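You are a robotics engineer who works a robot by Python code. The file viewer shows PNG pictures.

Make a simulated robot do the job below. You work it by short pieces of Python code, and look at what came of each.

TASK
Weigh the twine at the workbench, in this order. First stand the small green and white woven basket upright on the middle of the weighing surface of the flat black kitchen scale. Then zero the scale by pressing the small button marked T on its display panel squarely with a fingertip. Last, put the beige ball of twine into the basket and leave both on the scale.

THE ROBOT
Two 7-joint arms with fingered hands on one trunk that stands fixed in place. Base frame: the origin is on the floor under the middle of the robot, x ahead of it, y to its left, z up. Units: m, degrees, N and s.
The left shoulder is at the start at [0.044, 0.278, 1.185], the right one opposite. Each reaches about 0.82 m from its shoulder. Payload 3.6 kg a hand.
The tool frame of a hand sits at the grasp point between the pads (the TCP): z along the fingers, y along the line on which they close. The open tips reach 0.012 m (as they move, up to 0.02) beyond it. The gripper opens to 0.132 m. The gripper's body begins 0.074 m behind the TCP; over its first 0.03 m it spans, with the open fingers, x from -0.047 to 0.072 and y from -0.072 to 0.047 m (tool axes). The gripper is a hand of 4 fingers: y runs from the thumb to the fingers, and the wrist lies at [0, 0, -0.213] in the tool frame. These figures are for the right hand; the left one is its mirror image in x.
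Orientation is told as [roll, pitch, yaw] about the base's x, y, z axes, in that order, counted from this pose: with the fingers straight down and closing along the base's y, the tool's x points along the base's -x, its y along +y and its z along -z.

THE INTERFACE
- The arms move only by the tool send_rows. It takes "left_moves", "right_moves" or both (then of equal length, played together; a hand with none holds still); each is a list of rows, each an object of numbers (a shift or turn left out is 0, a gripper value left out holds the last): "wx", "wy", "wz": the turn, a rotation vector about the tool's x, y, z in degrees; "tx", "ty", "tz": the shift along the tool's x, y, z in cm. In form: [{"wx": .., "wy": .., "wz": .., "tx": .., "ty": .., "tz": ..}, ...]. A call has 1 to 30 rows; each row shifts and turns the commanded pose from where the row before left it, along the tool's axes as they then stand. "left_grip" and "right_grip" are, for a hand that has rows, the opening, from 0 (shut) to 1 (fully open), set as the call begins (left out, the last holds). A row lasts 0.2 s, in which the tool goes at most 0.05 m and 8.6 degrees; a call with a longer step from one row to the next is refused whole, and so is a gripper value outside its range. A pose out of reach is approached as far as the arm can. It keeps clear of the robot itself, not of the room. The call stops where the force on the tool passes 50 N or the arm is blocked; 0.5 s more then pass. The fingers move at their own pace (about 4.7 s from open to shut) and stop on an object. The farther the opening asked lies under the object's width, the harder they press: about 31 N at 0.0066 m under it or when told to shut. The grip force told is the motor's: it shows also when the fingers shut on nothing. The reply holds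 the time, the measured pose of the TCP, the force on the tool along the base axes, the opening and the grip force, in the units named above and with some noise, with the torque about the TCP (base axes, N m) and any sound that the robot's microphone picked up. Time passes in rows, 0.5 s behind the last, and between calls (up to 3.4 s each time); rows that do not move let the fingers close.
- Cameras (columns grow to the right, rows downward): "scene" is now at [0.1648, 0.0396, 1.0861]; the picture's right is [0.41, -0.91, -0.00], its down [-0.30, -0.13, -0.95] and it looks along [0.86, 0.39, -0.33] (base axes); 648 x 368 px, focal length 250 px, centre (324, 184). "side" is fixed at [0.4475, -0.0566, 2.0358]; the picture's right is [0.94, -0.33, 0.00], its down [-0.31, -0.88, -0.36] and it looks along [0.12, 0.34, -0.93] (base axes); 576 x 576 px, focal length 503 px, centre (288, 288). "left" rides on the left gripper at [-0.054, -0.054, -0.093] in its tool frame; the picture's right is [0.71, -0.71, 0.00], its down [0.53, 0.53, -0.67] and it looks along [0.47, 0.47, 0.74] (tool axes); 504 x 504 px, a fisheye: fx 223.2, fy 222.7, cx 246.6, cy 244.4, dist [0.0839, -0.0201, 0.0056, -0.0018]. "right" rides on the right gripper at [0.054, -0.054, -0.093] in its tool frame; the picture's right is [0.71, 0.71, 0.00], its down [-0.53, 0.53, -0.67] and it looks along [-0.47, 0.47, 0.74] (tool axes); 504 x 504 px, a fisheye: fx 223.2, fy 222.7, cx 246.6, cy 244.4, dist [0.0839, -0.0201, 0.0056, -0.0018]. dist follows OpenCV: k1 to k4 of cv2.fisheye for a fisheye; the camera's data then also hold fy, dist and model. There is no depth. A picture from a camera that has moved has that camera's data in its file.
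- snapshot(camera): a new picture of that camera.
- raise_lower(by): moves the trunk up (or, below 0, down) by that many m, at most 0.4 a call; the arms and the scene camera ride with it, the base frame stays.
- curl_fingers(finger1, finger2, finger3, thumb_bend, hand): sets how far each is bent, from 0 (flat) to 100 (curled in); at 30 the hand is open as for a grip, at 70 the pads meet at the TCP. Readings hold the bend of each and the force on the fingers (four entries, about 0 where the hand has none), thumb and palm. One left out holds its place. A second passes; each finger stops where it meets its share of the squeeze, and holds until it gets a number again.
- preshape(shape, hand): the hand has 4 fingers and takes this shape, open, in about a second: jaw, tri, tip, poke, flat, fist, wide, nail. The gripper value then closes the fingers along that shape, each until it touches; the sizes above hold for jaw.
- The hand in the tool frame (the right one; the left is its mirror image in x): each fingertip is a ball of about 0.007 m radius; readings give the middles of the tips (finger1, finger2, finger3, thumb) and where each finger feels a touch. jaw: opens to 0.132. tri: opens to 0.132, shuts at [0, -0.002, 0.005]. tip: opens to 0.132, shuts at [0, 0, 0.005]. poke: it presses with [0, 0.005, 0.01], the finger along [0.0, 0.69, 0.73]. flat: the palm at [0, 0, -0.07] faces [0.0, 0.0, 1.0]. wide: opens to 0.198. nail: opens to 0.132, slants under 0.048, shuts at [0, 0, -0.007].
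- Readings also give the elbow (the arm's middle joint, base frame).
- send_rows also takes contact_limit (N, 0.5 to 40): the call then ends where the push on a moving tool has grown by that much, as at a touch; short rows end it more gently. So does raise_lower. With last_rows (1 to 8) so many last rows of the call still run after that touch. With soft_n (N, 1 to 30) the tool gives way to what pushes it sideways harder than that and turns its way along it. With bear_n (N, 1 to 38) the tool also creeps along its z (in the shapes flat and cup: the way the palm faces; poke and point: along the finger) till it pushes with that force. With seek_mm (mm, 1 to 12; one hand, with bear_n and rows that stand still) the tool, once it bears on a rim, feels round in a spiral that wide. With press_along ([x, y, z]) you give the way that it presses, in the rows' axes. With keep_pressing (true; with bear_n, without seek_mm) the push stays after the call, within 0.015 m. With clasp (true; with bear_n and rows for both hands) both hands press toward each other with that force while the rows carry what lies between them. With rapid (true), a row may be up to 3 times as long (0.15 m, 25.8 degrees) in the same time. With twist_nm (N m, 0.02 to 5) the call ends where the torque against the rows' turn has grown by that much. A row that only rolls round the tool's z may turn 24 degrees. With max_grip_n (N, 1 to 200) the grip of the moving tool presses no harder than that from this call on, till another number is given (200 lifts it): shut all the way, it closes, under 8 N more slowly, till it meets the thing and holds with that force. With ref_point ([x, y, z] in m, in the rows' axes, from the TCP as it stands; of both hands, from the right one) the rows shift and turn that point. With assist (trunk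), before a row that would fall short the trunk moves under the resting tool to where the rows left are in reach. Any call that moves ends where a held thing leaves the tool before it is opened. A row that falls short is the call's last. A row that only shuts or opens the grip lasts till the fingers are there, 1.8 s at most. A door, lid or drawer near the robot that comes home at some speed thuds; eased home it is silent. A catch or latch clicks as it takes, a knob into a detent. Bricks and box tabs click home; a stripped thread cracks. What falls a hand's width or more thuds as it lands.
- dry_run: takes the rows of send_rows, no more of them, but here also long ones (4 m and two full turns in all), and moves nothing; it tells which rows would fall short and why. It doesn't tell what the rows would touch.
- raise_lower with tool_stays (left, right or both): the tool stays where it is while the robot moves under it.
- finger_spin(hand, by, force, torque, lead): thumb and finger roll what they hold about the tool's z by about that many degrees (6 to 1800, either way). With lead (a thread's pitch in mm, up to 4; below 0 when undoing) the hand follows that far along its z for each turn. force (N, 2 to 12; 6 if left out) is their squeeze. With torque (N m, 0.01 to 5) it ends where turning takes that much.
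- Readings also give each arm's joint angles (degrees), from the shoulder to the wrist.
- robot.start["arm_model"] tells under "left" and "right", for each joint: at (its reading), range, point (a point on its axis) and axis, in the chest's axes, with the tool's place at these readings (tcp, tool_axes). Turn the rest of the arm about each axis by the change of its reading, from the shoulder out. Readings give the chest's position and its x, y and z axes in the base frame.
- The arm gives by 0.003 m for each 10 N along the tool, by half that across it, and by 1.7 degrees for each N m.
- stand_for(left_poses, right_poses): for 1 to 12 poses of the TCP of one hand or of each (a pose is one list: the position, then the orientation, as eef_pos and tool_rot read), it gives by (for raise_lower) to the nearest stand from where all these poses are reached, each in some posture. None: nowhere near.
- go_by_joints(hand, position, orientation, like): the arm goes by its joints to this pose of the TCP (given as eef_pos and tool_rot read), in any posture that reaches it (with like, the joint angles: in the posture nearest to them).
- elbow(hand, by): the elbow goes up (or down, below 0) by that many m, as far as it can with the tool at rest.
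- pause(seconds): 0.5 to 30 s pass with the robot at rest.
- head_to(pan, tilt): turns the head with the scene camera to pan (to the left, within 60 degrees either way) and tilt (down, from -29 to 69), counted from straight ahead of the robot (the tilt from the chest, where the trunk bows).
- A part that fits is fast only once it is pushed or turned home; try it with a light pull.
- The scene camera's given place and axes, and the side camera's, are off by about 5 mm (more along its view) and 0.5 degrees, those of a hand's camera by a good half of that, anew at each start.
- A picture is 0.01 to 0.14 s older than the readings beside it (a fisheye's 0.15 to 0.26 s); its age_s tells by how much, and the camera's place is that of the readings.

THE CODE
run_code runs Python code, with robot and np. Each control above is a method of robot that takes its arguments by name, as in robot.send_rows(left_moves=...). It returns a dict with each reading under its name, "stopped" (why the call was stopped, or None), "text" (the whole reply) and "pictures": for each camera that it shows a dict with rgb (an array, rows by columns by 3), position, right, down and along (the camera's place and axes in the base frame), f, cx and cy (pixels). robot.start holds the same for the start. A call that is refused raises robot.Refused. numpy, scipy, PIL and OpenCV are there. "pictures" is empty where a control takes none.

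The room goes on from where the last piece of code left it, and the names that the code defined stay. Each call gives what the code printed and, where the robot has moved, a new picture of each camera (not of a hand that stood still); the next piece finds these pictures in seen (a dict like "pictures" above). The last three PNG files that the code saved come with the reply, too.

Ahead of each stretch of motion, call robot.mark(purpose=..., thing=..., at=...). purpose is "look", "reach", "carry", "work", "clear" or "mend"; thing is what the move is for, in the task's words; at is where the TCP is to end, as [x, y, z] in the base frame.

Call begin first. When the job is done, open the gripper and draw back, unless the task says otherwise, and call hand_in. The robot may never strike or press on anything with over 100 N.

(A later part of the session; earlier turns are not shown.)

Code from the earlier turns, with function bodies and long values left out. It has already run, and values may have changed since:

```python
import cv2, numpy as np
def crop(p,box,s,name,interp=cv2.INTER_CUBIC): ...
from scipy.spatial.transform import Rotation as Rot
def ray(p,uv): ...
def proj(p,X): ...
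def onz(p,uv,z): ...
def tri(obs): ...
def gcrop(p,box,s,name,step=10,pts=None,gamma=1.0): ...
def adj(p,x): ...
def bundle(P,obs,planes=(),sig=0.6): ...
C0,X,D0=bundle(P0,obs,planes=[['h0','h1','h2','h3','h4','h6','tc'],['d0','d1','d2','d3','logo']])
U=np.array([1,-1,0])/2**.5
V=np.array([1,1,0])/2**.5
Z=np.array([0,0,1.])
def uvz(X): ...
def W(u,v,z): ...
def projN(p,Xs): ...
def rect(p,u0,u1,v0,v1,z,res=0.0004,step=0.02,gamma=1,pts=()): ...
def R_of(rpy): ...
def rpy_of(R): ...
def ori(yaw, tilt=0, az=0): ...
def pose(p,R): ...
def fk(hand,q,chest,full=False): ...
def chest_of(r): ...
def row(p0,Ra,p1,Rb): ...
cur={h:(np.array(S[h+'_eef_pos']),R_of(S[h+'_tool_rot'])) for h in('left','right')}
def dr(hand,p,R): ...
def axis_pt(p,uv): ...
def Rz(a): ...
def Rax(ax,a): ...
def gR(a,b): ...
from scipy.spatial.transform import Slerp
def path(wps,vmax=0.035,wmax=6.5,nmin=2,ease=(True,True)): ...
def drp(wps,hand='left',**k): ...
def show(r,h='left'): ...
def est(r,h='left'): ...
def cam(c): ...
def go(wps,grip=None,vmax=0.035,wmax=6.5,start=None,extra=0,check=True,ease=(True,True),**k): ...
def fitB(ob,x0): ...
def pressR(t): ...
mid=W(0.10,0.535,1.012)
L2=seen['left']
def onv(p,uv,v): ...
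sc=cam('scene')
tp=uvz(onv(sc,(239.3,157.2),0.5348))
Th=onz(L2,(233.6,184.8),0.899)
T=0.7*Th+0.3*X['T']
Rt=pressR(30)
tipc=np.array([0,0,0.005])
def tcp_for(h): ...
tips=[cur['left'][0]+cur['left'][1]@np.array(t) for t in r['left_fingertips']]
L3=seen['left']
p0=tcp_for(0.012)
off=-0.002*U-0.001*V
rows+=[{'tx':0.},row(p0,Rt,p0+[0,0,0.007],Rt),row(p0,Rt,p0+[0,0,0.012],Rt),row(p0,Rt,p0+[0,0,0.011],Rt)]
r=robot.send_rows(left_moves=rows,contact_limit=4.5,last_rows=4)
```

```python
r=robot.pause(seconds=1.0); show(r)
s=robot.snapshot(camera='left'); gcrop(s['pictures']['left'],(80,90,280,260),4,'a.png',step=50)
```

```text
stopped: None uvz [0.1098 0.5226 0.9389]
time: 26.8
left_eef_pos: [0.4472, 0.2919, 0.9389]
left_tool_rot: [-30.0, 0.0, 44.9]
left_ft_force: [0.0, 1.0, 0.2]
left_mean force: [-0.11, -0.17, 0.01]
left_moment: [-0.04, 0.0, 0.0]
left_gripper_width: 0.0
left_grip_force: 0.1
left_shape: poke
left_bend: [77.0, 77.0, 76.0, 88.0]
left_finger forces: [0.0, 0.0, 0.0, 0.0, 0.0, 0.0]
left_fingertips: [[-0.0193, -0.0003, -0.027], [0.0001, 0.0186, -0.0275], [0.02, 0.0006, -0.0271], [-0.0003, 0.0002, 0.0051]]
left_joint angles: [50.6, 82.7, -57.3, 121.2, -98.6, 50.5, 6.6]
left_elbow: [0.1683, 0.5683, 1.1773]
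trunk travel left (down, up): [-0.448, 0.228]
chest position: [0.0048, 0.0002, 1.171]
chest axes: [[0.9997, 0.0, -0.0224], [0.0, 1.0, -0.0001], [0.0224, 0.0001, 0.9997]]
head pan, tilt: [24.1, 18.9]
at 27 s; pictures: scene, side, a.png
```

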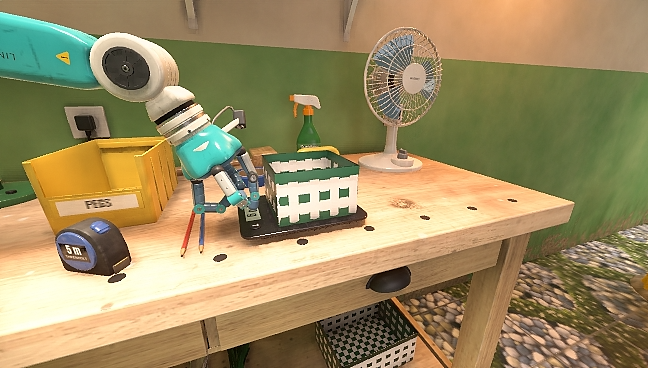

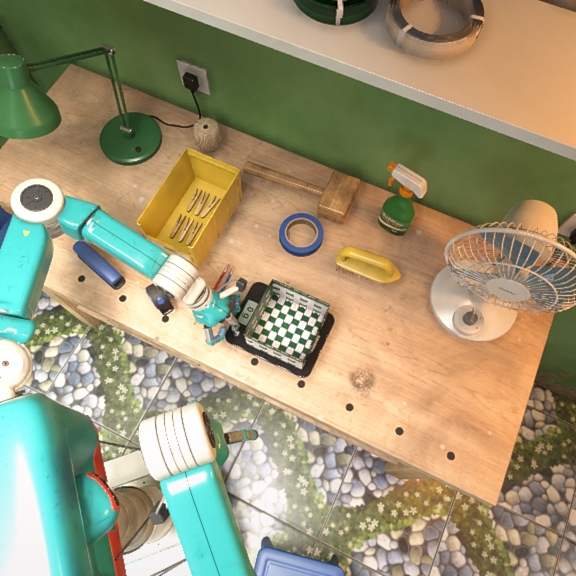

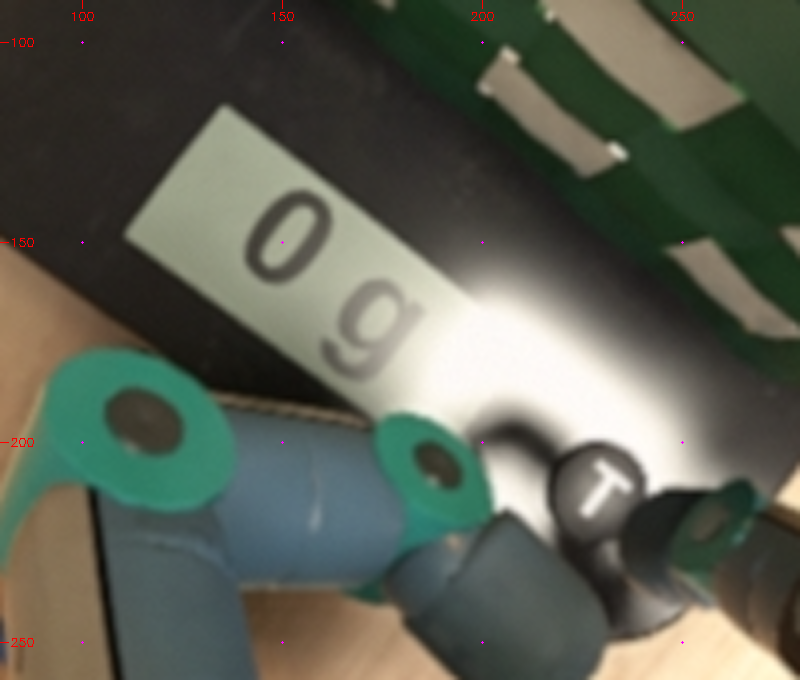

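```python
sd=cam('side')
for z in (0.915,): print([uvz(onz(sd,p,z)) for p in [(193.3,135),(219.5,134),(207,134.5)]])
print('bin front',[uvz(onz(sd,p,1.005)) for p in [(139,220),(190,244)]])
ball=W(-0.207,0.973,0.915)
def finger_pts(r):
    f=(r-0.007)/0.066
    k1=0.040+(0.059-0.040)*f**0.7; k2=0.0205+(0.069-0.0205)*f
    return [(0.035,-0.073),(k1,-0.034),(k2,-0.008),(r,0.005)]
def hand_spheres(r):
    out=[]; fp=finger_pts(r)
    for d in [(1,0),(0,1),(-1,0),(0,-1)]:
        for i in range(3):
            for s in np.linspace(0,1,5):
                a=np.array(fp[i])*(1-s)+np.array(fp[i+1])*s; out.append((a[0]*d[0],a[0]*d[1],a[1],0.009 if i<2 else 0.0075))
        for rr,z in [(0.033,-0.083),(0.029,-0.095),(0.023,-0.107)]: out.append((rr*d[0],rr*d[1],z,0.015))
    for z,rad in [(-0.08,.036),(-0.1,.036),(-0.12,.031),(-0.13,.031),(-0.14,.031),(-0.15,.031),(-0.162,.042),(-0.18,.046),(-0.2,.05),(-0.213,.05),(-0.23,0.05)]:
        for a in np.arange(0,6.28,0.3): out.append(((rad-.005)*np.cos(a),(rad-.005)*np.sin(a),z,0.005))
    out.append((-0.058,-0.058,-0.102,0.018))
    return np.array(out)
def boxd(P,lo,hi): 
    d=np.maximum(lo-P,P-hi); return np.linalg.norm(np.maximum(d,0),axis=1)+np.minimum(d.max(1),0)
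M_=np.array([U,V,Z])
def clear(p,R,r):
    Hs=hand_spheres(r); P=(Hs[:,:3]@R.T+p)@M_.T
    return dict(bin=(boxd(P,np.array([-0.192,0.635,0.878]),np.array([-0.043,0.864,1.005]))-Hs[:,3]).min(),
      plug=(boxd(P,np.array([-0.29,1.005,0.89]),np.array([-0.245,1.045,1.055]))-Hs[:,3]).min(),
      wall=(1.045-P[:,1]-Hs[:,3]).min(),bench=(P[:,2]-0.8785-Hs[:,3]).min())
sh=np.array([0.061,0.278,1.087])
for az in (48,40,32,25,18):
    for t in (40,43,46,50,55):
        R=ori(az+45,t,az); p=ball+[0,0,0.007]-R@tipc
        w=p-0.213*R[:,2]
        print(az,t,'reach %.3f'%np.linalg.norm(w-sh),{k:round(float(v),3) for k,v in clear(p,R,0.055).items()})
```

```text
[array([-0.2401,  0.9569,  0.915 ]), array([-0.1782,  0.9906,  0.915 ]), array([-0.2077,  0.9744,  0.915 ])]
bin front [array([-0.1881,  0.6399,  1.005 ]), array([-0.0518,  0.6375,  1.005 ])]
48 40 reach 0.595 {'bin': 0.002, 'plug': -0.003, 'wall': 0.033, 'bench': 0.011}
48 43 reach 0.587 {'bin': -0.004, 'plug': -0.002, 'wall': 0.034, 'bench': 0.009}
48 46 reach 0.579 {'bin': -0.008, 'plug': -0.0, 'wall': 0.035, 'bench': 0.008}
48 50 reach 0.569 {'bin': -0.01, 'plug': 0.002, 'wall': 0.038, 'bench': 0.006}
48 55 reach 0.558 {'bin': -0.015, 'plug': 0.004, 'wall': 0.04, 'bench': 0.004}
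40 40 reach 0.597 {'bin': 0.007, 'plug': -0.006, 'wall': 0.031, 'bench': 0.011}
40 43 reach 0.589 {'bin': 0.002, 'plug': -0.006, 'wall': 0.033, 'bench': 0.009}
40 46 reach 0.581 {'bin': -0.002, 'plug': -0.005, 'wall': 0.034, 'bench': 0.008}
40 50 reach 0.572 {'bin': -0.005, 'plug': -0.004, 'wall': 0.036, 'bench': 0.006}
40 55 reach 0.561 {'bin': -0.007, 'plug': -0.001, 'wall': 0.039, 'bench': 0.004}
32 40 reach 0.603 {'bin': 0.014, 'plug': -0.004, 'wall': 0.027, 'bench': 0.011}
32 43 reach 0.595 {'bin': 0.012, 'plug': -0.004, 'wall': 0.028, 'bench': 0.009}
32 46 reach 0.587 {'bin': 0.01, 'plug': -0.002, 'wall': 0.029, 'bench': 0.008}
32 50 reach 0.578 {'bin': 0.008, 'plug': -0.002, 'wall': 0.031, 'bench': 0.006}
32 55 reach 0.568 {'bin': 0.006, 'plug': -0.002, 'wall': 0.034, 'bench': 0.004}
25 40 reach 0.610 {'bin': 0.02, 'plug': -0.002, 'wall': 0.023, 'bench': 0.011}
25 43 reach 0.603 {'bin': 0.019, 'plug': -0.002, 'wall': 0.024, 'bench': 0.009}
25 46 reach 0.596 {'bin': 0.018, 'plug': -0.002, 'wall': 0.026, 'bench': 0.008}
25 50 reach 0.587 {'bin': 0.017, 'plug': -0.002, 'wall': 0.028, 'bench': 0.006}
25 55 reach 0.578 {'bin': 0.015, 'plug': -0.0, 'wall': 0.03, 'bench': 0.004}
18 40 reach 0.620 {'bin': 0.028, 'plug': 0.0, 'wall': 0.02, 'bench': 0.011}
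18 43 reach 0.613 {'bin': 0.027, 'plug': 0.0, 'wall': 0.022, 'bench': 0.009}
18 46 reach 0.607 {'bin': 0.026, 'plug': 0.0, 'wall': 0.023, 'bench': 0.008}
18 50 reach 0.599 {'bin': 0.025, 'plug': 0.0, 'wall': 0.025, 'bench': 0.006}
18 55 reach 0.591 {'bin': 0.025, 'plug': -0.0, 'wall': 0.027, 'bench': 0.004}
at 27 s; pictures: none, as the robot has not moved
```

```python
Rw=ori(25+45,50,25); pw_=ball+[0,0,0.009]-Rw@tipc
prew=pw_-0.055*Rw[:,2]+[0,0,0.035]
for s in np.linspace(0,1,5): print({k:round(float(v),3) for k,v in clear(pw_*(1-s)+prew*s,Rw,0.058).items()})
hi=prew+[-0.017,0,0.1]
c0=cur['left'][0]
sl=Slerp([0,1],Rot.from_matrix([Rt,Rw]))
wps=[(c0+[0,0,0.085]-0.008*U+0.01*V,sl(0.08).as_matrix()),(W(0.02,0.70,1.09),sl(0.5).as_matrix()),(hi,Rw)]
rows=path([(c0,Rt)]+wps,vmax=0.04); print(len(rows),robot.dry_run(left_moves=rows)['text'])
def poses(st,rows):
    p,R=st; out=[]
    for q in rows:
        p=p+R@np.array([q.get(k,0) for k in('tx','ty','tz')])/100; R=R@Rot.from_rotvec([q.get(k,0) for k in('wx','wy','wz')],degrees=True).as_matrix(); out.append((p,R))
    return out
def basket_clear(p,R,r):
    Hs=hand_spheres(r); P=(Hs[:,:3]@R.T+p)@M_.T
    u0,u1,v0,v1=0.1495,0.2905,0.5065,0.6475; t=0.004
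    return min((boxd(P,np.array([a,c,0.897]),np.array([b,d,0.986]))-Hs[:,3]).min() for a,b,c,d in[(u0,u0+t,v0,v1),(u1-t,u1,v0,v1),(u0,u1,v0,v0+t),(u0,u1,v1-t,v1)])
for p,R in poses((c0,Rt),rows): print(uvz(p),uvz(p-0.213*R[:,2]),round(clear(p,R,0.06)['bin'],3),round(basket_clear(p,R,0.01),3))
for az in (45,20,0,-20,-45):
    for t in (20,30,35,40,45,50):
        R=ori(az+45,t,az); d=np.array([np.cos(np.radians(az)),np.sin(np.radians(az)),0])
        print(az,t,[round(float(basket_clear(W(0.22,0.577,0.948)+o*d-R@tipc,R,0.052)),3) for o in(0,0.01,0.02)])
```

```text
{'bin': 0.017, 'plug': -0.003, 'wall': 0.026, 'bench': 0.007}
{'bin': 0.013, 'plug': -0.002, 'wall': 0.036, 'bench': 0.024}
{'bin': 0.013, 'plug': 0.006, 'wall': 0.045, 'bench': 0.042}
{'bin': 0.007, 'plug': 0.015, 'wall': 0.055, 'bench': 0.059}
{'bin': 0.003, 'plug': 0.025, 'wall': 0.065, 'bench': 0.077}
18 every row is in reach
left fingertips at the last pose, as now bent (base frame): [[0.466, 0.822, 1.126], [0.451, 0.815, 1.105], [0.462, 0.79, 1.105], [0.486, 0.817, 1.095]]
[0.1095 0.523  0.9548] [0.0031 0.5208 1.1393] 0.121 0.014
[0.1075 0.5255 0.9874] [0.0012 0.5187 1.1719] 0.128 0.023
[0.1026 0.5316 1.0206] [-0.0033  0.5186  1.2049] 0.125 0.043
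[0.0956 0.5459 1.0406] [-0.0092  0.5202  1.2242] 0.115 0.062
[0.0845 0.5761 1.0581] [-0.0185  0.5365  1.2402] 0.092 0.083
[0.0694 0.6152 1.0725] [-0.0312  0.5619  1.2525] 0.067 0.103
[0.0505 0.6559 1.0831] [-0.0469  0.5892  1.2604] 0.055 0.123
[0.028  0.691  1.0891] [-0.0656  0.6112  1.263 ] 0.047 0.148
[0.0028 0.7172 1.0911] [-0.0874  0.6271  1.2618] 0.044 0.174
[-0.023   0.7427  1.0926] [-0.1099  0.6439  1.2601] 0.046 0.202
[-0.0494  0.7684  1.0939] [-0.1328  0.661   1.258 ] 0.047 0.231
[-0.0767  0.794   1.095 ] [-0.1562  0.6783  1.2553] 0.048 0.259
[-0.1049  0.8193  1.0959] [-0.1803  0.6957  1.2522] 0.048 0.29
[-0.1343  0.8443  1.0966] [-0.2053  0.713   1.2486] 0.049 0.323
[-0.1651  0.8688  1.0971] [-0.2314  0.73    1.2445] 0.052 0.358
[-0.1973  0.8926  1.0975] [-0.2587  0.7467  1.24  ] 0.051 0.394
[-0.2226  0.9099  1.0976] [-0.2802  0.7589  1.2363] 0.05 0.422
[-0.2347  0.9178  1.0976] [-0.2905  0.7645  1.2345] 0.053 0.436
45 20 [0.008, 0.014, 0.004]
45 30 [0.001, 0.01, 0.007]
45 35 [-0.004, 0.005, 0.009]
45 40 [-0.008, -0.0, 0.004]
45 45 [-0.011, -0.007, -0.004]
45 50 [-0.009, -0.013, -0.011]
20 20 [-0.004, 0.003, -0.006]
20 30 [-0.007, 0.002, -0.004]
20 35 [-0.01, -0.002, -0.002]
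20 40 [-0.01, -0.005, -0.0]
20 45 [-0.011, -0.009, -0.007]
20 50 [-0.013, -0.01, -0.014]
0 20 [-0.005, 0.001, -0.006]
0 30 [-0.007, -0.0, -0.004]
0 35 [-0.008, -0.001, -0.002]
0 40 [-0.009, -0.002, -0.001]
0 45 [-0.011, -0.007, -0.004]
0 50 [-0.011, -0.014, -0.009]
-20 20 [-0.004, 0.003, -0.006]
-20 30 [-0.007, 0.002, -0.004]
-20 35 [-0.01, -0.002, -0.002]
-20 40 [-0.01, -0.005, -0.0]
-20 45 [-0.011, -0.009, -0.007]
-20 50 [-0.013, -0.01, -0.014]
-45 20 [0.008, 0.014, 0.004]
-45 30 [0.001, 0.01, 0.007]
-45 35 [-0.004, 0.005, 0.009]
-45 40 [-0.008, -0.0, 0.004]
-45 45 [-0.011, -0.007, -0.004]
-45 50 [-0.009, -0.013, -0.011]
at 27 s; pictures: scene, side
```

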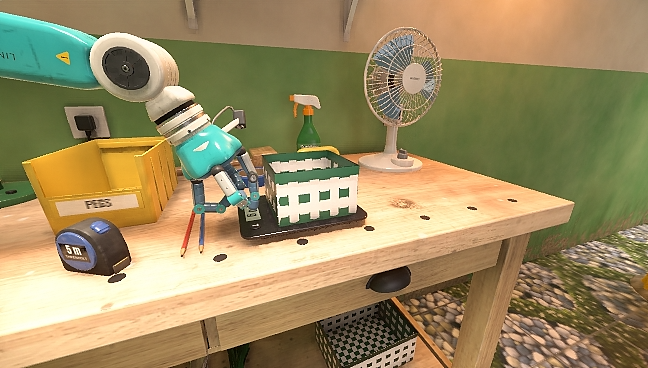

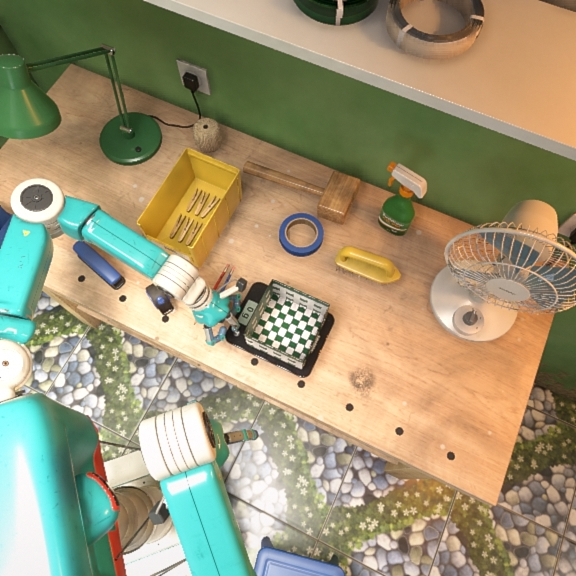

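```python
print('plug',uvz(tri([(C0['side'],np.array([192,80])),(C0['scene'],np.array([89,115.5]))])[0]),uvz(tri([(C0['side'],np.array([182,76.5])),(C0['scene'],np.array([73.5,115.5]))])[0]))
robot.mark(purpose='reach',thing='beige ball of twine',at=pw_.tolist())
r=robot.raise_lower(by=-0.1,tool_stays='left'); show(r); print(r['right_eef_pos'])
print(np.array(fk('left',r['left_joint angles'],chest_of(r),True)[2]))
```

```text
plug [-0.252   1.02    1.0485] [-0.2818  1.0184  1.0487]
stopped: None uvz [0.1104 0.523  0.9414]
time: 29.0
left_eef_pos: [0.4479, 0.2918, 0.9414]
left_tool_rot: [-30.2, -0.1, 44.9]
left_ft_force: [0.7, 0.2, 0.7]
left_moment: [-0.01, 0.03, 0.04]
left_gripper_width: 0.0
left_grip_force: 0.0
left_shape: poke
left_bend: [77.0, 77.0, 76.0, 88.0]
left_finger forces: [0.1, 0.0, 0.0, 0.0, 0.0, 0.0]
left_fingertips: [[-0.0193, -0.0003, -0.027], [0.0001, 0.0186, -0.0275], [0.02, 0.0006, -0.0271], [-0.0003, 0.0002, 0.0051]]
left_joint angles: [61.0, 89.8, -48.9, 123.8, -84.1, 60.2, 5.5]
left_elbow: [0.1673, 0.5704, 1.122]
trunk travel left (down, up): [-0.348, 0.328]
chest position: [0.0139, 0.0002, 1.0702]
chest axes: [[0.9979, 0.0, -0.0646], [0.0, 1.0, -0.0001], [0.0646, 0.0001, 0.9979]]
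head pan, tilt: [24.1, 18.9]
[0.3523, 0.0221, 1.1457]
[[0.033  0.2147 1.0704]
 [0.0511 0.2797 1.0792]
 [0.0765 0.369  1.091 ]
 [0.1633 0.5693 1.1213]
 [0.2446 0.5172 1.1261]
 [0.3707 0.3674 1.1268]
 [0.3902 0.348  1.0792]]
at 29 s; pictures: scene, right, side
```

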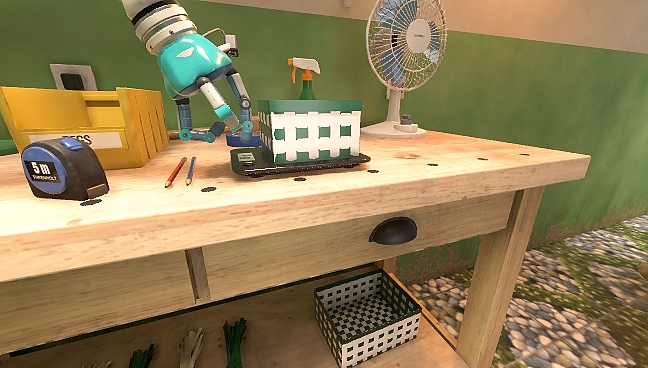

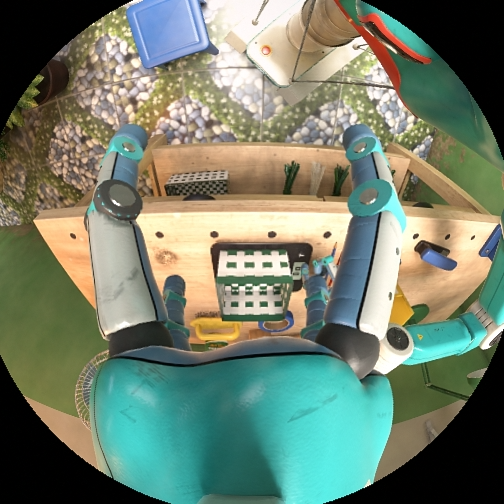

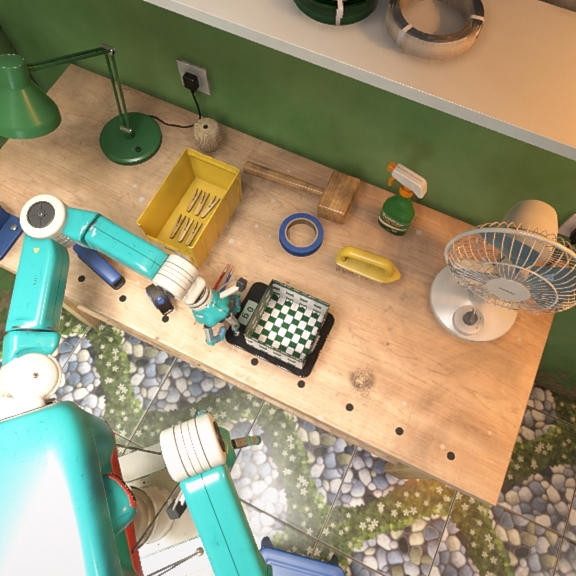

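```python
def clear(p,R,r):
    Hs=hand_spheres(r); Pw=Hs[:,:3]@R.T+p; P=Pw@M_.T
    q=Pw-ball; d=np.stack([np.hypot(q[:,0],q[:,1])-0.023,np.abs(q[:,2])-0.0245],1)
    bd=np.linalg.norm(np.maximum(d,0),axis=1)+np.minimum(d.max(1),0)-0.012
    o=dict(bin=(boxd(P,np.array([-0.192,0.635,0.878]),np.array([-0.043,0.864,1.005]))-Hs[:,3]).min(),
      plug=(boxd(P,np.array([-0.285,1.017,1.008]),np.array([-0.248,1.045,1.052]))-Hs[:,3]).min(),
      cord=(boxd(P,np.array([-0.272,1.015,0.88]),np.array([-0.260,1.035,1.01]))-Hs[:,3]).min(),
      wall=(1.045-P[:,1]-Hs[:,3]).min(),bench=(P[:,2]-0.8785-Hs[:,3]).min(),ball=(bd-Hs[:,3]).min())
    return {k:round(float(v),3) for k,v in o.items()}
sh=np.array([0.053,0.279,1.085])
via=(W(-0.05,0.82,1.07),ori(60,35,20))
for az in (34,30,26,22):
    for t in (44,46,48,50,52,55):
        R=ori(az+45,t,az); p=ball+[0,0,0.009]-R@tipc
        w=p-0.213*R[:,2]
        print(az,t,'reach %.3f'%np.linalg.norm(w-sh),clear(p,R,0.055),drp([cur['left'],via,(p,R)])[:95])
```

```text
34 44 reach 0.594 {'bin': 0.009, 'plug': 0.037, 'cord': 0.014, 'wall': 0.03, 'bench': 0.011, 'ball': 0.005} every row is in reach
34 46 reach 0.589 {'bin': 0.008, 'plug': 0.038, 'cord': 0.014, 'wall': 0.031, 'bench': 0.01, 'ball': 0.005} every row is in reach
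34 48 reach 0.585 {'bin': 0.006, 'plug': 0.039, 'cord': 0.014, 'wall': 0.032, 'bench': 0.009, 'ball': 0.004} every row is in reach
34 50 reach 0.580 {'bin': 0.006, 'plug': 0.04, 'cord': 0.015, 'wall': 0.033, 'bench': 0.008, 'ball': 0.004} every row is in reach
34 52 reach 0.576 {'bin': 0.005, 'plug': 0.041, 'cord': 0.015, 'wall': 0.034, 'bench': 0.007, 'ball': 0.003} every row is in reach
34 55 reach 0.570 {'bin': 0.003, 'plug': 0.042, 'cord': 0.015, 'wall': 0.035, 'bench': 0.006, 'ball': 0.002} every row is in reach
30 44 reach 0.598 {'bin': 0.013, 'plug': 0.035, 'cord': 0.015, 'wall': 0.027, 'bench': 0.011, 'ball': 0.005} every row is in reach
30 46 reach 0.593 {'bin': 0.012, 'plug': 0.036, 'cord': 0.015, 'wall': 0.028, 'bench': 0.01, 'ball': 0.005} every row is in reach
30 48 reach 0.589 {'bin': 0.011, 'plug': 0.037, 'cord': 0.016, 'wall': 0.029, 'bench': 0.009, 'ball': 0.004} every row is in reach
30 50 reach 0.584 {'bin': 0.01, 'plug': 0.038, 'cord': 0.016, 'wall': 0.03, 'bench': 0.008, 'ball': 0.004} every row is in reach
30 52 reach 0.580 {'bin': 0.009, 'plug': 0.039, 'cord': 0.016, 'wall': 0.031, 'bench': 0.007, 'ball': 0.003} every row is in reach
30 55 reach 0.575 {'bin': 0.009, 'plug': 0.04, 'cord': 0.016, 'wall': 0.033, 'bench': 0.006, 'ball': 0.002} every row is in reach
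26 44 reach 0.603 {'bin': 0.017, 'plug': 0.033, 'cord': 0.016, 'wall': 0.025, 'bench': 0.011, 'ball': 0.005} every row is in reach
26 46 reach 0.598 {'bin': 0.017, 'plug': 0.034, 'cord': 0.016, 'wall': 0.026, 'bench': 0.01, 'ball': 0.005} every row is in reach
26 48 reach 0.594 {'bin': 0.016, 'plug': 0.036, 'cord': 0.016, 'wall': 0.027, 'bench': 0.009, 'ball': 0.004} every row is in reach
26 50 reach 0.590 {'bin': 0.015, 'plug': 0.037, 'cord': 0.016, 'wall': 0.028, 'bench': 0.008, 'ball': 0.004} every row is in reach
26 52 reach 0.586 {'bin': 0.015, 'plug': 0.038, 'cord': 0.017, 'wall': 0.029, 'bench': 0.007, 'ball': 0.003} every row is in reach
26 55 reach 0.580 {'bin': 0.014, 'plug': 0.039, 'cord': 0.017, 'wall': 0.031, 'bench': 0.006, 'ball': 0.002} every row is in reach
22 44 reach 0.608 {'bin': 0.022, 'plug': 0.031, 'cord': 0.017, 'wall': 0.024, 'bench': 0.011, 'ball': 0.005} left hand would fall short: row 2 (row 2: the arm is stretched; short by 0.007 m and 0.0 degree
22 46 reach 0.604 {'bin': 0.021, 'plug': 0.033, 'cord': 0.017, 'wall': 0.024, 'bench': 0.01, 'ball': 0.005} every row is in reach
22 48 reach 0.600 {'bin': 0.021, 'plug': 0.034, 'cord': 0.017, 'wall': 0.025, 'bench': 0.009, 'ball': 0.004} every row is in reach
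22 50 reach 0.596 {'bin': 0.02, 'plug': 0.035, 'cord': 0.017, 'wall': 0.026, 'bench': 0.008, 'ball': 0.004} every row is in reach
22 52 reach 0.592 {'bin': 0.02, 'plug': 0.036, 'cord': 0.017, 'wall': 0.027, 'bench': 0.007, 'ball': 0.003} every row is in reach
22 55 reach 0.587 {'bin': 0.019, 'plug': 0.037, 'cord': 0.017, 'wall': 0.029, 'bench': 0.006, 'ball': 0.002} every row is in reach
at 29 s; pictures: scene, side
```

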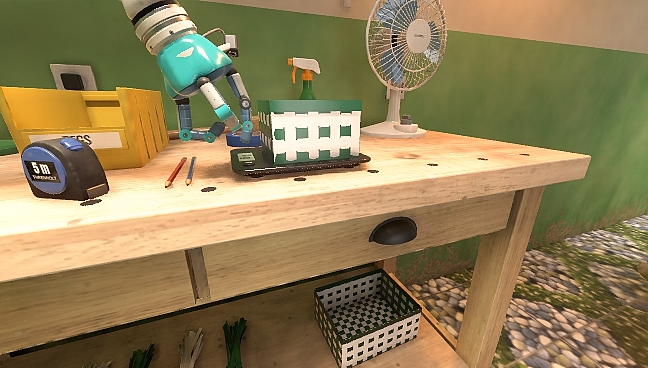

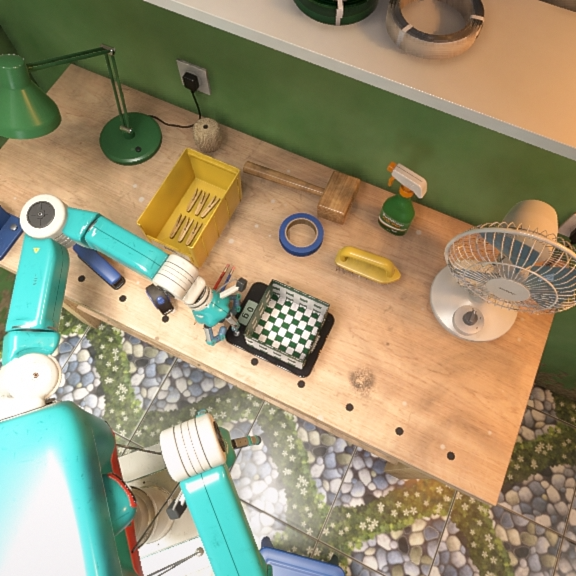

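```python
Rw=ori(26+45,48,26); pw_=ball+[0,0,0.009]-Rw@tipc
Rpre=ori(32+45,49,32); ppre=W(-0.214,0.953,1.03)
print(clear(ppre,Rpre,0.073))
c0=cur['left'][0]
sl=Slerp([0,1],Rot.from_matrix([Rt,Rpre]))
wps=[(c0+[0,0,0.08]-0.012*U+0.015*V,sl(0.08).as_matrix()),(W(0.025,0.71,1.085),sl(0.48).as_matrix()),(W(-0.125,0.895,1.078),sl(0.87).as_matrix()),(ppre,Rpre)]
rows=path([(c0,Rt)]+wps,vmax=0.04)
cl=[(clear(p,R,0.06),basket_clear(p,R,0.01)) for p,R in poses((c0,Rt),rows)]
print([c[0]['bin'] for c in cl],min(c[0]['plug'] for c in cl),min(c[1] for c in cl))
assert min(c[0]['bin'] for c in cl)>0.02 and min(clear(ppre,Rpre,0.073).values())>0.012
robot.mark(purpose='reach',thing='beige ball of twine',at=pw_.tolist())
r=go(wps,vmax=0.04,start=(c0,Rt))
assert r['stopped'] is None
r=robot.preshape(shape='jaw',hand='left'); show(r)
```

```text
{'bin': 0.023, 'plug': 0.013, 'cord': 0.05, 'wall': 0.036, 'bench': 0.102, 'ball': 0.049}
[0.121, 0.126, 0.118, 0.103, 0.079, 0.058, 0.05, 0.043, 0.039, 0.038, 0.037, 0.035, 0.033, 0.034, 0.028, 0.026, 0.026, 0.025] 0.017 0.014008397948182623
stopped: None uvz [-0.216   0.9514  1.0271]
time: 33.1
left_eef_pos: [0.52, 0.8255, 1.0271]
left_tool_rot: [-39.2, -32.2, 88.9]
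left_ft_force: [0.2, 0.1, -0.4]
left_moment: [0.02, 0.03, 0.0]
left_gripper_width: 0.0
left_grip_force: 0.1
left_shape: poke
left_bend: [77.0, 77.0, 76.0, 88.0]
left_finger forces: [0.0, 0.1, 0.0, 0.0, 0.1, 0.1]
left_fingertips: [[-0.0193, -0.0003, -0.027], [0.0001, 0.0186, -0.0275], [0.02, 0.0006, -0.0271], [-0.0003, 0.0002, 0.0051]]
left_joint angles: [57.8, 92.1, -46.8, 46.0, -89.3, 49.6, -42.3]
left_elbow: [0.1514, 0.5747, 1.1247]
left joints allow a turn about the tool's z of: [130.0, -210.0]
trunk travel left (down, up): [-0.348, 0.328]
chest position: [0.0141, 0.0001, 1.0704]
chest axes: [[0.9979, 0.0, -0.0647], [0.0, 1.0, 0.0], [0.0647, 0.0, 0.9979]]
head pan, tilt: [24.1, 18.9]
stopped: None uvz [-0.2155  0.9512  1.0272]
time: 34.0
left_eef_pos: [0.5202, 0.825, 1.0272]
left_tool_rot: [-39.2, -32.2, 88.9]
left_ft_force: [0.1, 0.1, -0.9]
left_moment: [-0.02, 0.04, 0.01]
left_gripper_width: 0.1302
left_grip_force: 0.0
left_shape: jaw
left_bend: [31.0, 31.0, 31.0, 31.0]
left_finger forces: [0.1, 0.0, 0.0, 0.0, 0.0, 0.0]
left_fingertips: [[-0.0707, 0.0002, 0.006], [0.0, 0.0692, 0.0056], [0.0705, -0.0004, 0.0057], [-0.0006, -0.0713, 0.0062]]
left_joint angles: [57.8, 92.0, -46.9, 46.1, -89.3, 49.6, -42.2]
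left_elbow: [0.1514, 0.5747, 1.1247]
trunk travel left (down, up): [-0.348, 0.328]
chest position: [0.014, 0.0002, 1.0704]
chest axes: [[0.9979, 0.0, -0.0646], [0.0, 1.0, -0.0001], [0.0646, 0.0001, 0.9979]]
head pan, tilt: [24.1, 18.9]
at 34 s; pictures: scene, left, side
```

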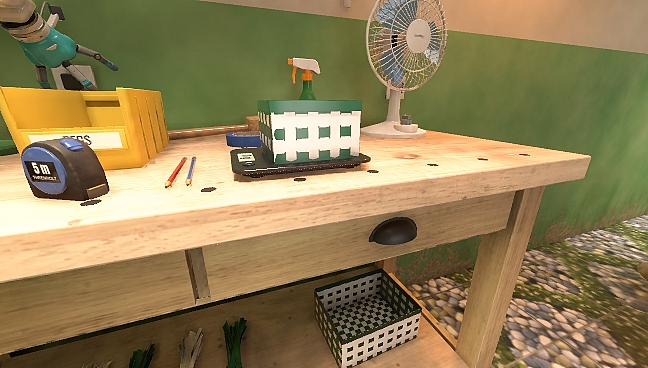

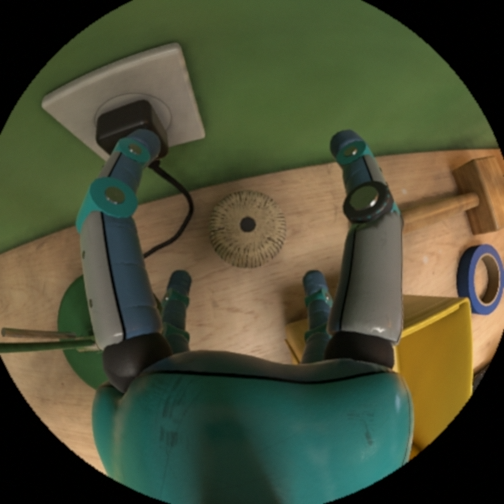

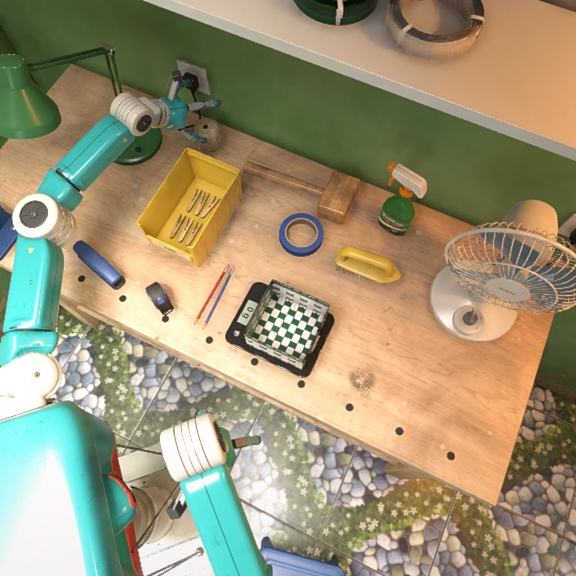

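```python
L4=seen['left']; print(uvz(L4['position']))
gcrop(L4,(130,120,490,380),4,'a.png',step=20,pts=[X['tw'],X['y0'],X['y1'],X['s2'],X['y1']*[1,1,0]+[0,0,0.8785]],gamma=.8)
print(uvz(onz(L4,(247.6,224.7),0.9512)))
e=[uvz(onz(L4,p,0.922)) for p in[(208.3,229),(286.5,229),(247.5,190.7),(247.5,268)]]; print(e,np.linalg.norm(e[0]-e[1]),np.linalg.norm(e[2]-e[3]),np.mean(e,0))
print('bin',uvz(onz(L4,(286,325),0.8785)),uvz(onz(L4,(471,299),1.005)))
gcrop(cam('side'),(0,40,260,260),4,'b.png',step=20)
```

```text
[-0.2205  0.9321  1.1451]
[-0.21    0.9726  0.9512]
[array([-0.2486,  0.9835,  0.922 ]), array([-0.1705,  0.9655,  0.922 ]), array([-0.2001,  1.0147,  0.922 ]), array([-0.2184,  0.9358,  0.922 ])] 0.08017301202368161 0.08095484367328835 [-0.2094  0.9749  0.922 ]
bin [-0.1886  0.8587  0.8785] [-0.039   0.8595  1.005 ]
at 34 s; pictures: a.png, b.png
```

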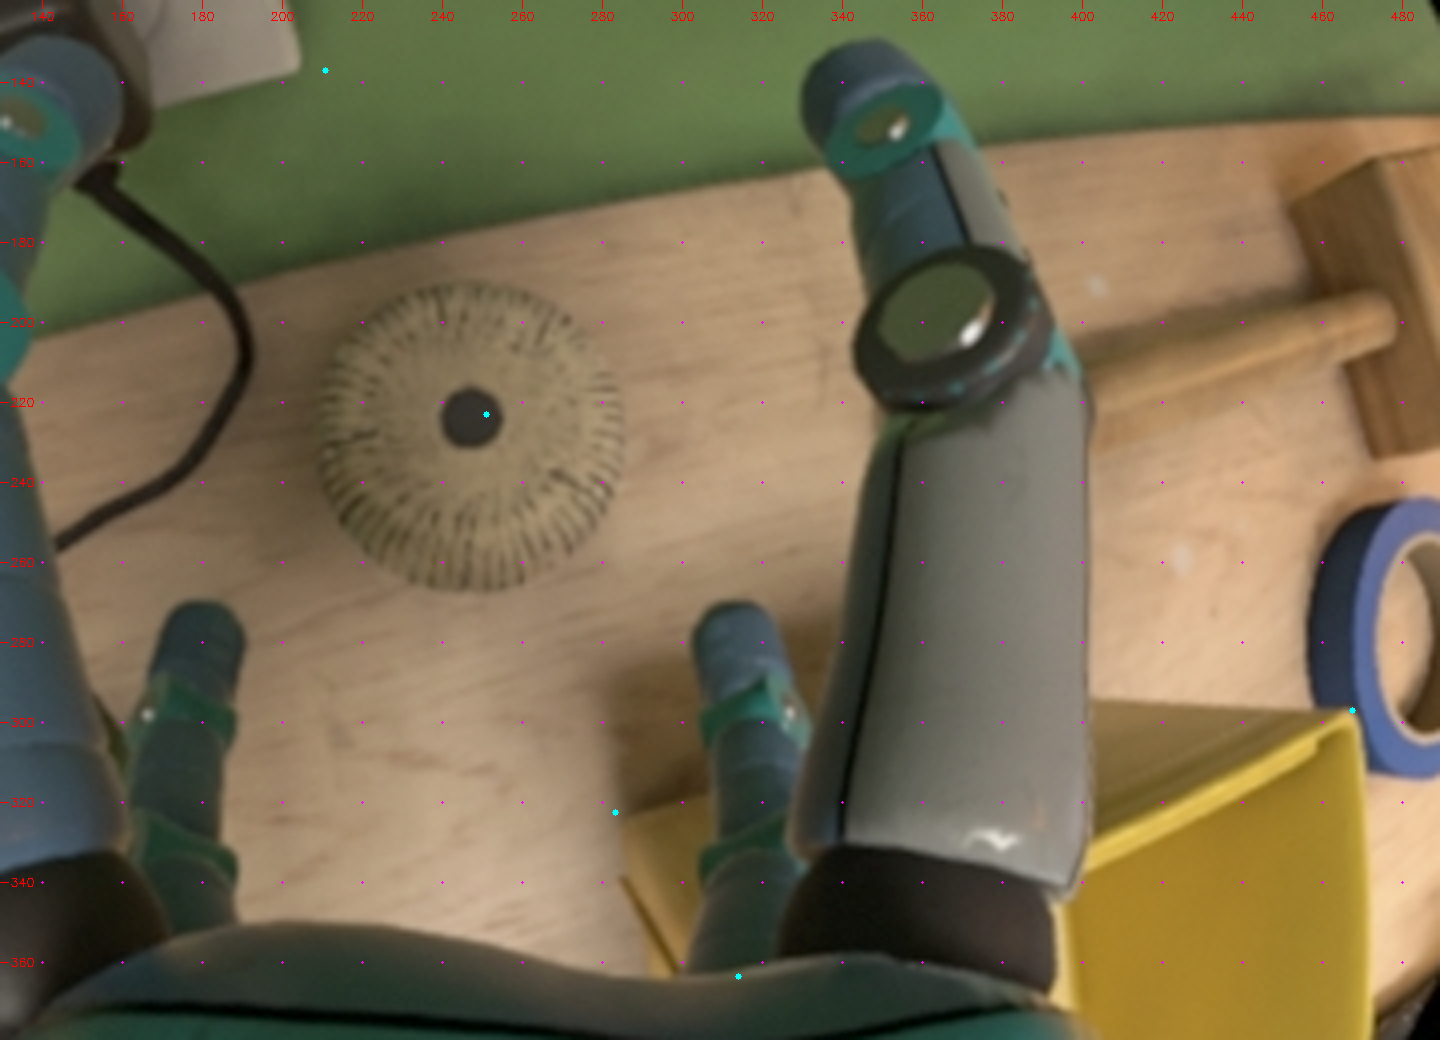

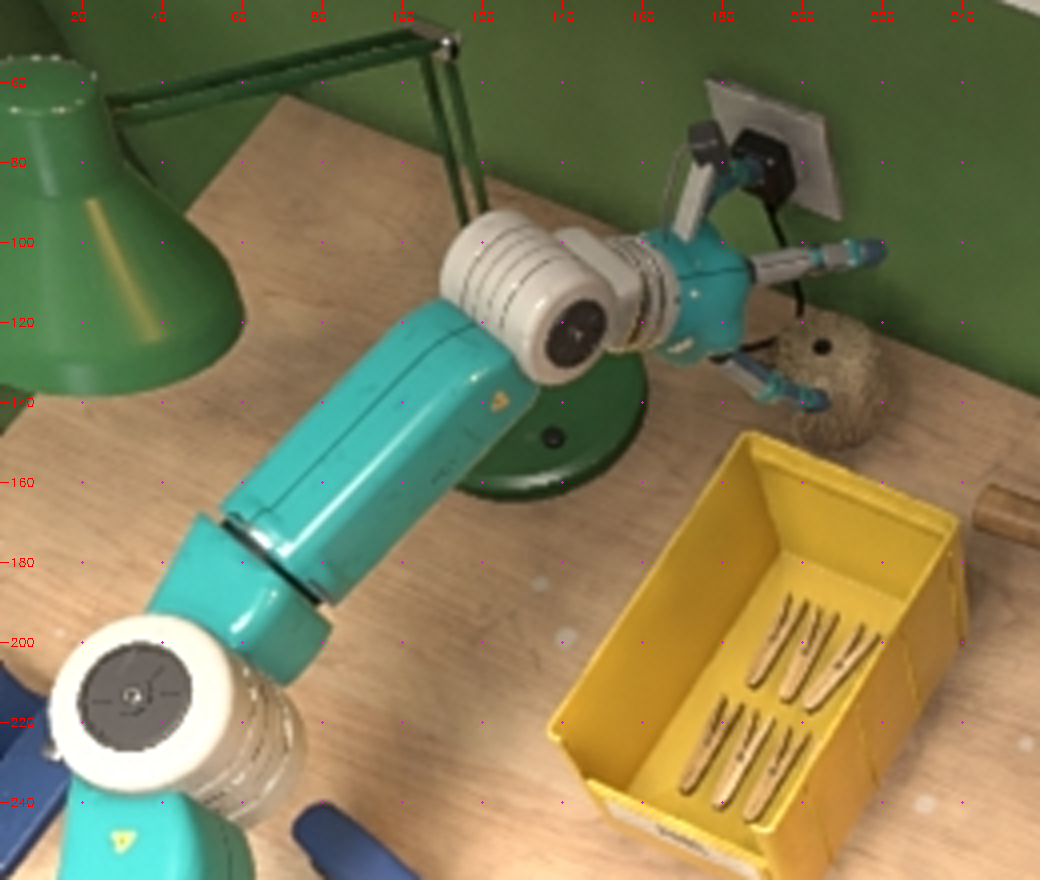

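```python
ball=W(-0.210,0.973,0.915)
pw_=ball+[0,0,0.009]-Rw@tipc
c0=0.5*(cur['left'][0]+np.array([0.52,0.8255,1.0271]))
m1=pw_-0.010*Rw[:,2]+[0,0,0.035]
rows1=path([(c0,Rpre),(m1,Rw)],vmax=0.016); rows2=path([(m1,Rw),(pw_,Rw)],vmax=0.005,ease=(False,False))
for p,R in poses((c0,Rpre),rows1+rows2): print(uvz(p),clear(p,R,0.061))
assert all(min(clear(p,R,0.061).values())>0.003 for p,R in poses((c0,Rpre),rows1+rows2))
t=robot.dry_run(left_moves=rows1+rows2)['text']; print(t); assert 'every row' in t
r=robot.send_rows(left_moves=rows1,left_grip=0.82); show(r)
assert r['stopped'] is None and np.linalg.norm(r['left_ft_force'])<2
r=robot.send_rows(left_moves=rows2,contact_limit=3); show(r); print(uvz(pw_))
```

```text
[-0.2156  0.9522  1.0223] {'bin': 0.021, 'plug': 0.016, 'cord': 0.04, 'wall': 0.044, 'bench': 0.101, 'ball': 0.042}
[-0.2152  0.9542  1.0119] {'bin': 0.019, 'plug': 0.013, 'cord': 0.03, 'wall': 0.041, 'bench': 0.09, 'ball': 0.034}
[-0.2147  0.9569  0.9981] {'bin': 0.018, 'plug': 0.01, 'cord': 0.019, 'wall': 0.038, 'bench': 0.076, 'ball': 0.024}
[-0.2142  0.9595  0.9843] {'bin': 0.017, 'plug': 0.006, 'cord': 0.011, 'wall': 0.034, 'bench': 0.063, 'ball': 0.017}
[-0.2138  0.9615  0.9739] {'bin': 0.015, 'plug': 0.005, 'cord': 0.01, 'wall': 0.031, 'bench': 0.052, 'ball': 0.014}
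[-0.2136  0.9625  0.969 ] {'bin': 0.016, 'plug': 0.007, 'cord': 0.01, 'wall': 0.03, 'bench': 0.048, 'ball': 0.014}
[-0.2134  0.9632  0.9644] {'bin': 0.016, 'plug': 0.01, 'cord': 0.01, 'wall': 0.029, 'bench': 0.043, 'ball': 0.013}
[-0.2131  0.964   0.9598] {'bin': 0.016, 'plug': 0.012, 'cord': 0.01, 'wall': 0.029, 'bench': 0.038, 'ball': 0.013}
[-0.2128  0.9648  0.9551] {'bin': 0.016, 'plug': 0.014, 'cord': 0.01, 'wall': 0.028, 'bench': 0.034, 'ball': 0.012}
[-0.2126  0.9656  0.9505] {'bin': 0.017, 'plug': 0.017, 'cord': 0.01, 'wall': 0.027, 'bench': 0.029, 'ball': 0.012}
[-0.2123  0.9664  0.9459] {'bin': 0.017, 'plug': 0.021, 'cord': 0.01, 'wall': 0.026, 'bench': 0.024, 'ball': 0.011}
[-0.212   0.9671  0.9412] {'bin': 0.017, 'plug': 0.024, 'cord': 0.01, 'wall': 0.026, 'bench': 0.02, 'ball': 0.011}
[-0.2117  0.9679  0.9366] {'bin': 0.018, 'plug': 0.027, 'cord': 0.01, 'wall': 0.025, 'bench': 0.015, 'ball': 0.01}
[-0.2115  0.9687  0.932 ] {'bin': 0.018, 'plug': 0.03, 'cord': 0.01, 'wall': 0.024, 'bench': 0.011, 'ball': 0.01}
[-0.2112  0.9695  0.9273] {'bin': 0.018, 'plug': 0.034, 'cord': 0.01, 'wall': 0.023, 'bench': 0.006, 'ball': 0.009}
every row is in reach
left fingertips at the last pose, as now bent (base frame): [[0.55, 0.898, 0.962], [0.491, 0.868, 0.888], [0.534, 0.778, 0.887], [0.595, 0.807, 0.962]]
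stopped: None uvz [-0.2116  0.965   0.9685]
time: 35.7
left_eef_pos: [0.5327, 0.832, 0.9685]
left_tool_rot: [-38.0, -31.8, 82.3]
left_ft_force: [0.4, -0.4, 0.2]
left_moment: [-0.02, 0.02, -0.01]
left_gripper_width: 0.1048
left_grip_force: 0.1
left_shape: jaw
left_bend: [37.0, 37.0, 37.0, 39.0]
left_finger forces: [0.1, 0.0, 0.0, 0.0, 0.0, 0.1]
left_fingertips: [[-0.0612, 0.0004, 0.0053], [0.0003, 0.06, 0.0047], [0.06, -0.0002, 0.0054], [-0.0008, -0.0598, 0.0046]]
left_joint angles: [54.9, 84.4, -43.8, 34.3, -81.2, 47.4, -59.9]
left_elbow: [0.1796, 0.5648, 1.095]
left joints allow a turn about the tool's z of: [110.0, -230.0]
trunk travel left (down, up): [-0.348, 0.328]
chest position: [0.0141, 0.0002, 1.0704]
chest axes: [[0.9979, 0.0, -0.0647], [0.0, 1.0, -0.0001], [0.0647, 0.0001, 0.9979]]
head pan, tilt: [24.1, 18.9]
stopped: None uvz [-0.2109  0.9711  0.93  ]
time: 38.0
left_eef_pos: [0.5376, 0.8358, 0.93]
left_tool_rot: [-38.2, -31.6, 82.3]
left_ft_force: [-0.2, 0.0, 0.6]
left_moment: [-0.02, -0.02, -0.02]
left_gripper_width: 0.1048
left_grip_force: 0.0
left_shape: jaw
left_bend: [37.0, 37.0, 37.0, 39.0]
left_finger forces: [0.0, 0.0, 0.1, 0.1, 0.1, 0.0]
left_fingertips: [[-0.0612, 0.0004, 0.0053], [-0.0003, 0.0607, 0.0046], [0.061, 0.0007, 0.0052], [0.0004, -0.0617, 0.0055]]
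left_joint angles: [53.5, 79.8, -43.0, 28.8, -79.6, 44.4, -64.4]
left_elbow: [0.1939, 0.5591, 1.0708]
left joints allow a turn about the tool's z of: [110.0, -240.0]
trunk travel left (down, up): [-0.348, 0.328]
chest position: [0.0139, 0.0003, 1.0704]
chest axes: [[0.9979, 0.0, -0.0645], [0.0, 1.0, -0.0002], [0.0645, 0.0002, 0.9979]]
head pan, tilt: [24.1, 18.9]
[-0.2112  0.9695  0.9273]
at 38 s; pictures: scene, left, side
```

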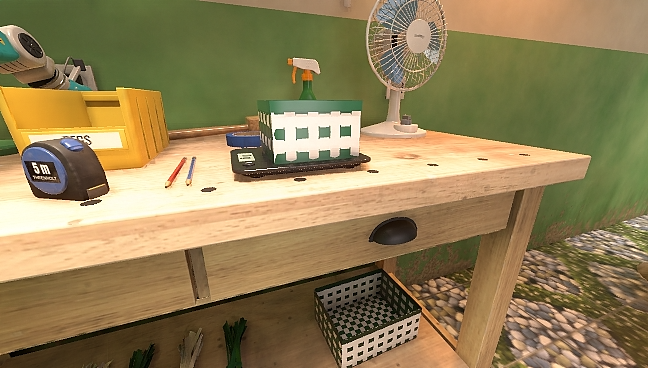

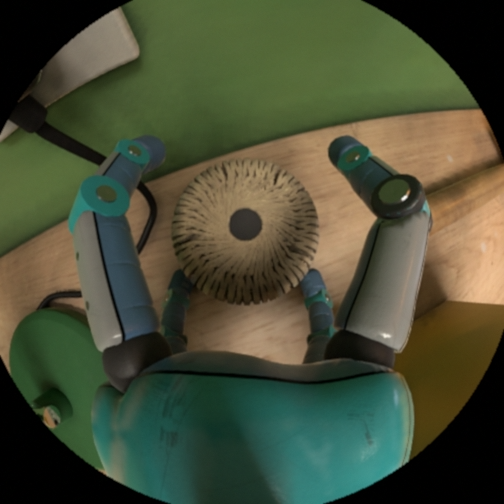

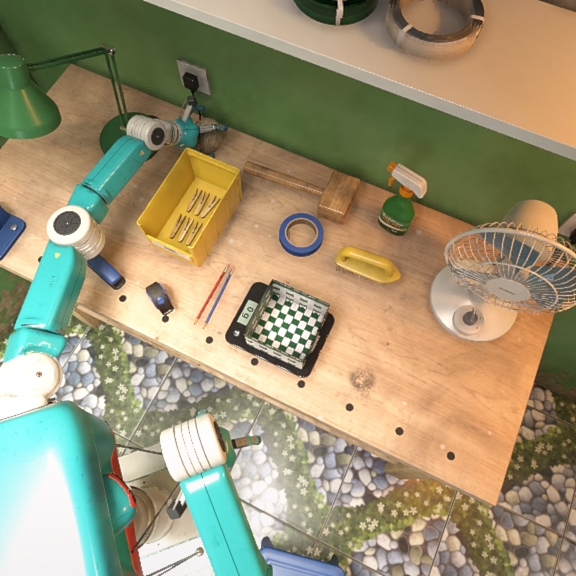

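```python
c0=cur['left'][0]; pgw=c0+[0,0,-0.002]+0.002*Rw[:,2]
r=robot.send_rows(left_moves=[row(c0,Rw,pgw,Rw)]+[{'tx':0.}]*7,left_grip=0.3,max_grip_n=12); show(r)
```

```text
stopped: None uvz [-0.2092  0.9711  0.9282]
time: 39.7
left_eef_pos: [0.5388, 0.8346, 0.9282]
left_tool_rot: [-38.1, -31.8, 82.4]
left_ft_force: [-0.1, -0.3, 2.4]
left_mean force: [0.09, 0.27, 1.36]
left_moment: [-0.02, 0.02, -0.01]
left_gripper_width: 0.0715
left_grip_force: 11.6
left_shape: jaw
left_bend: [51.0, 46.0, 45.0, 50.0]
left_finger forces: [10.5, 9.8, 9.4, 0.0, 8.3, 0.0]
left_fingertips: [[-0.0384, -0.0002, 0.0048], [0.0002, 0.0473, 0.0059], [0.0481, 0.0, 0.0049], [-0.0008, -0.0405, 0.0047]]
left_touch: [[-0.035, 0.0003, 0.0053], [0.0028, 0.0443, 0.0056], [0.045, 0.001, 0.006], [0.0005, -0.0354, 0.0054]]
left_joint angles: [53.7, 79.4, -43.0, 28.2, -79.6, 44.3, -64.9]
left_elbow: [0.1923, 0.5611, 1.0693]
left joints allow a turn about the tool's z of: [100.0, -240.0]
trunk travel left (down, up): [-0.348, 0.328]
chest position: [0.0138, 0.0, 1.0704]
chest axes: [[0.9979, 0.0, -0.0645], [0.0, 1.0, 0.0002], [0.0645, -0.0002, 0.9979]]
head pan, tilt: [24.1, 18.9]
at 40 s; pictures: scene, left, side
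```

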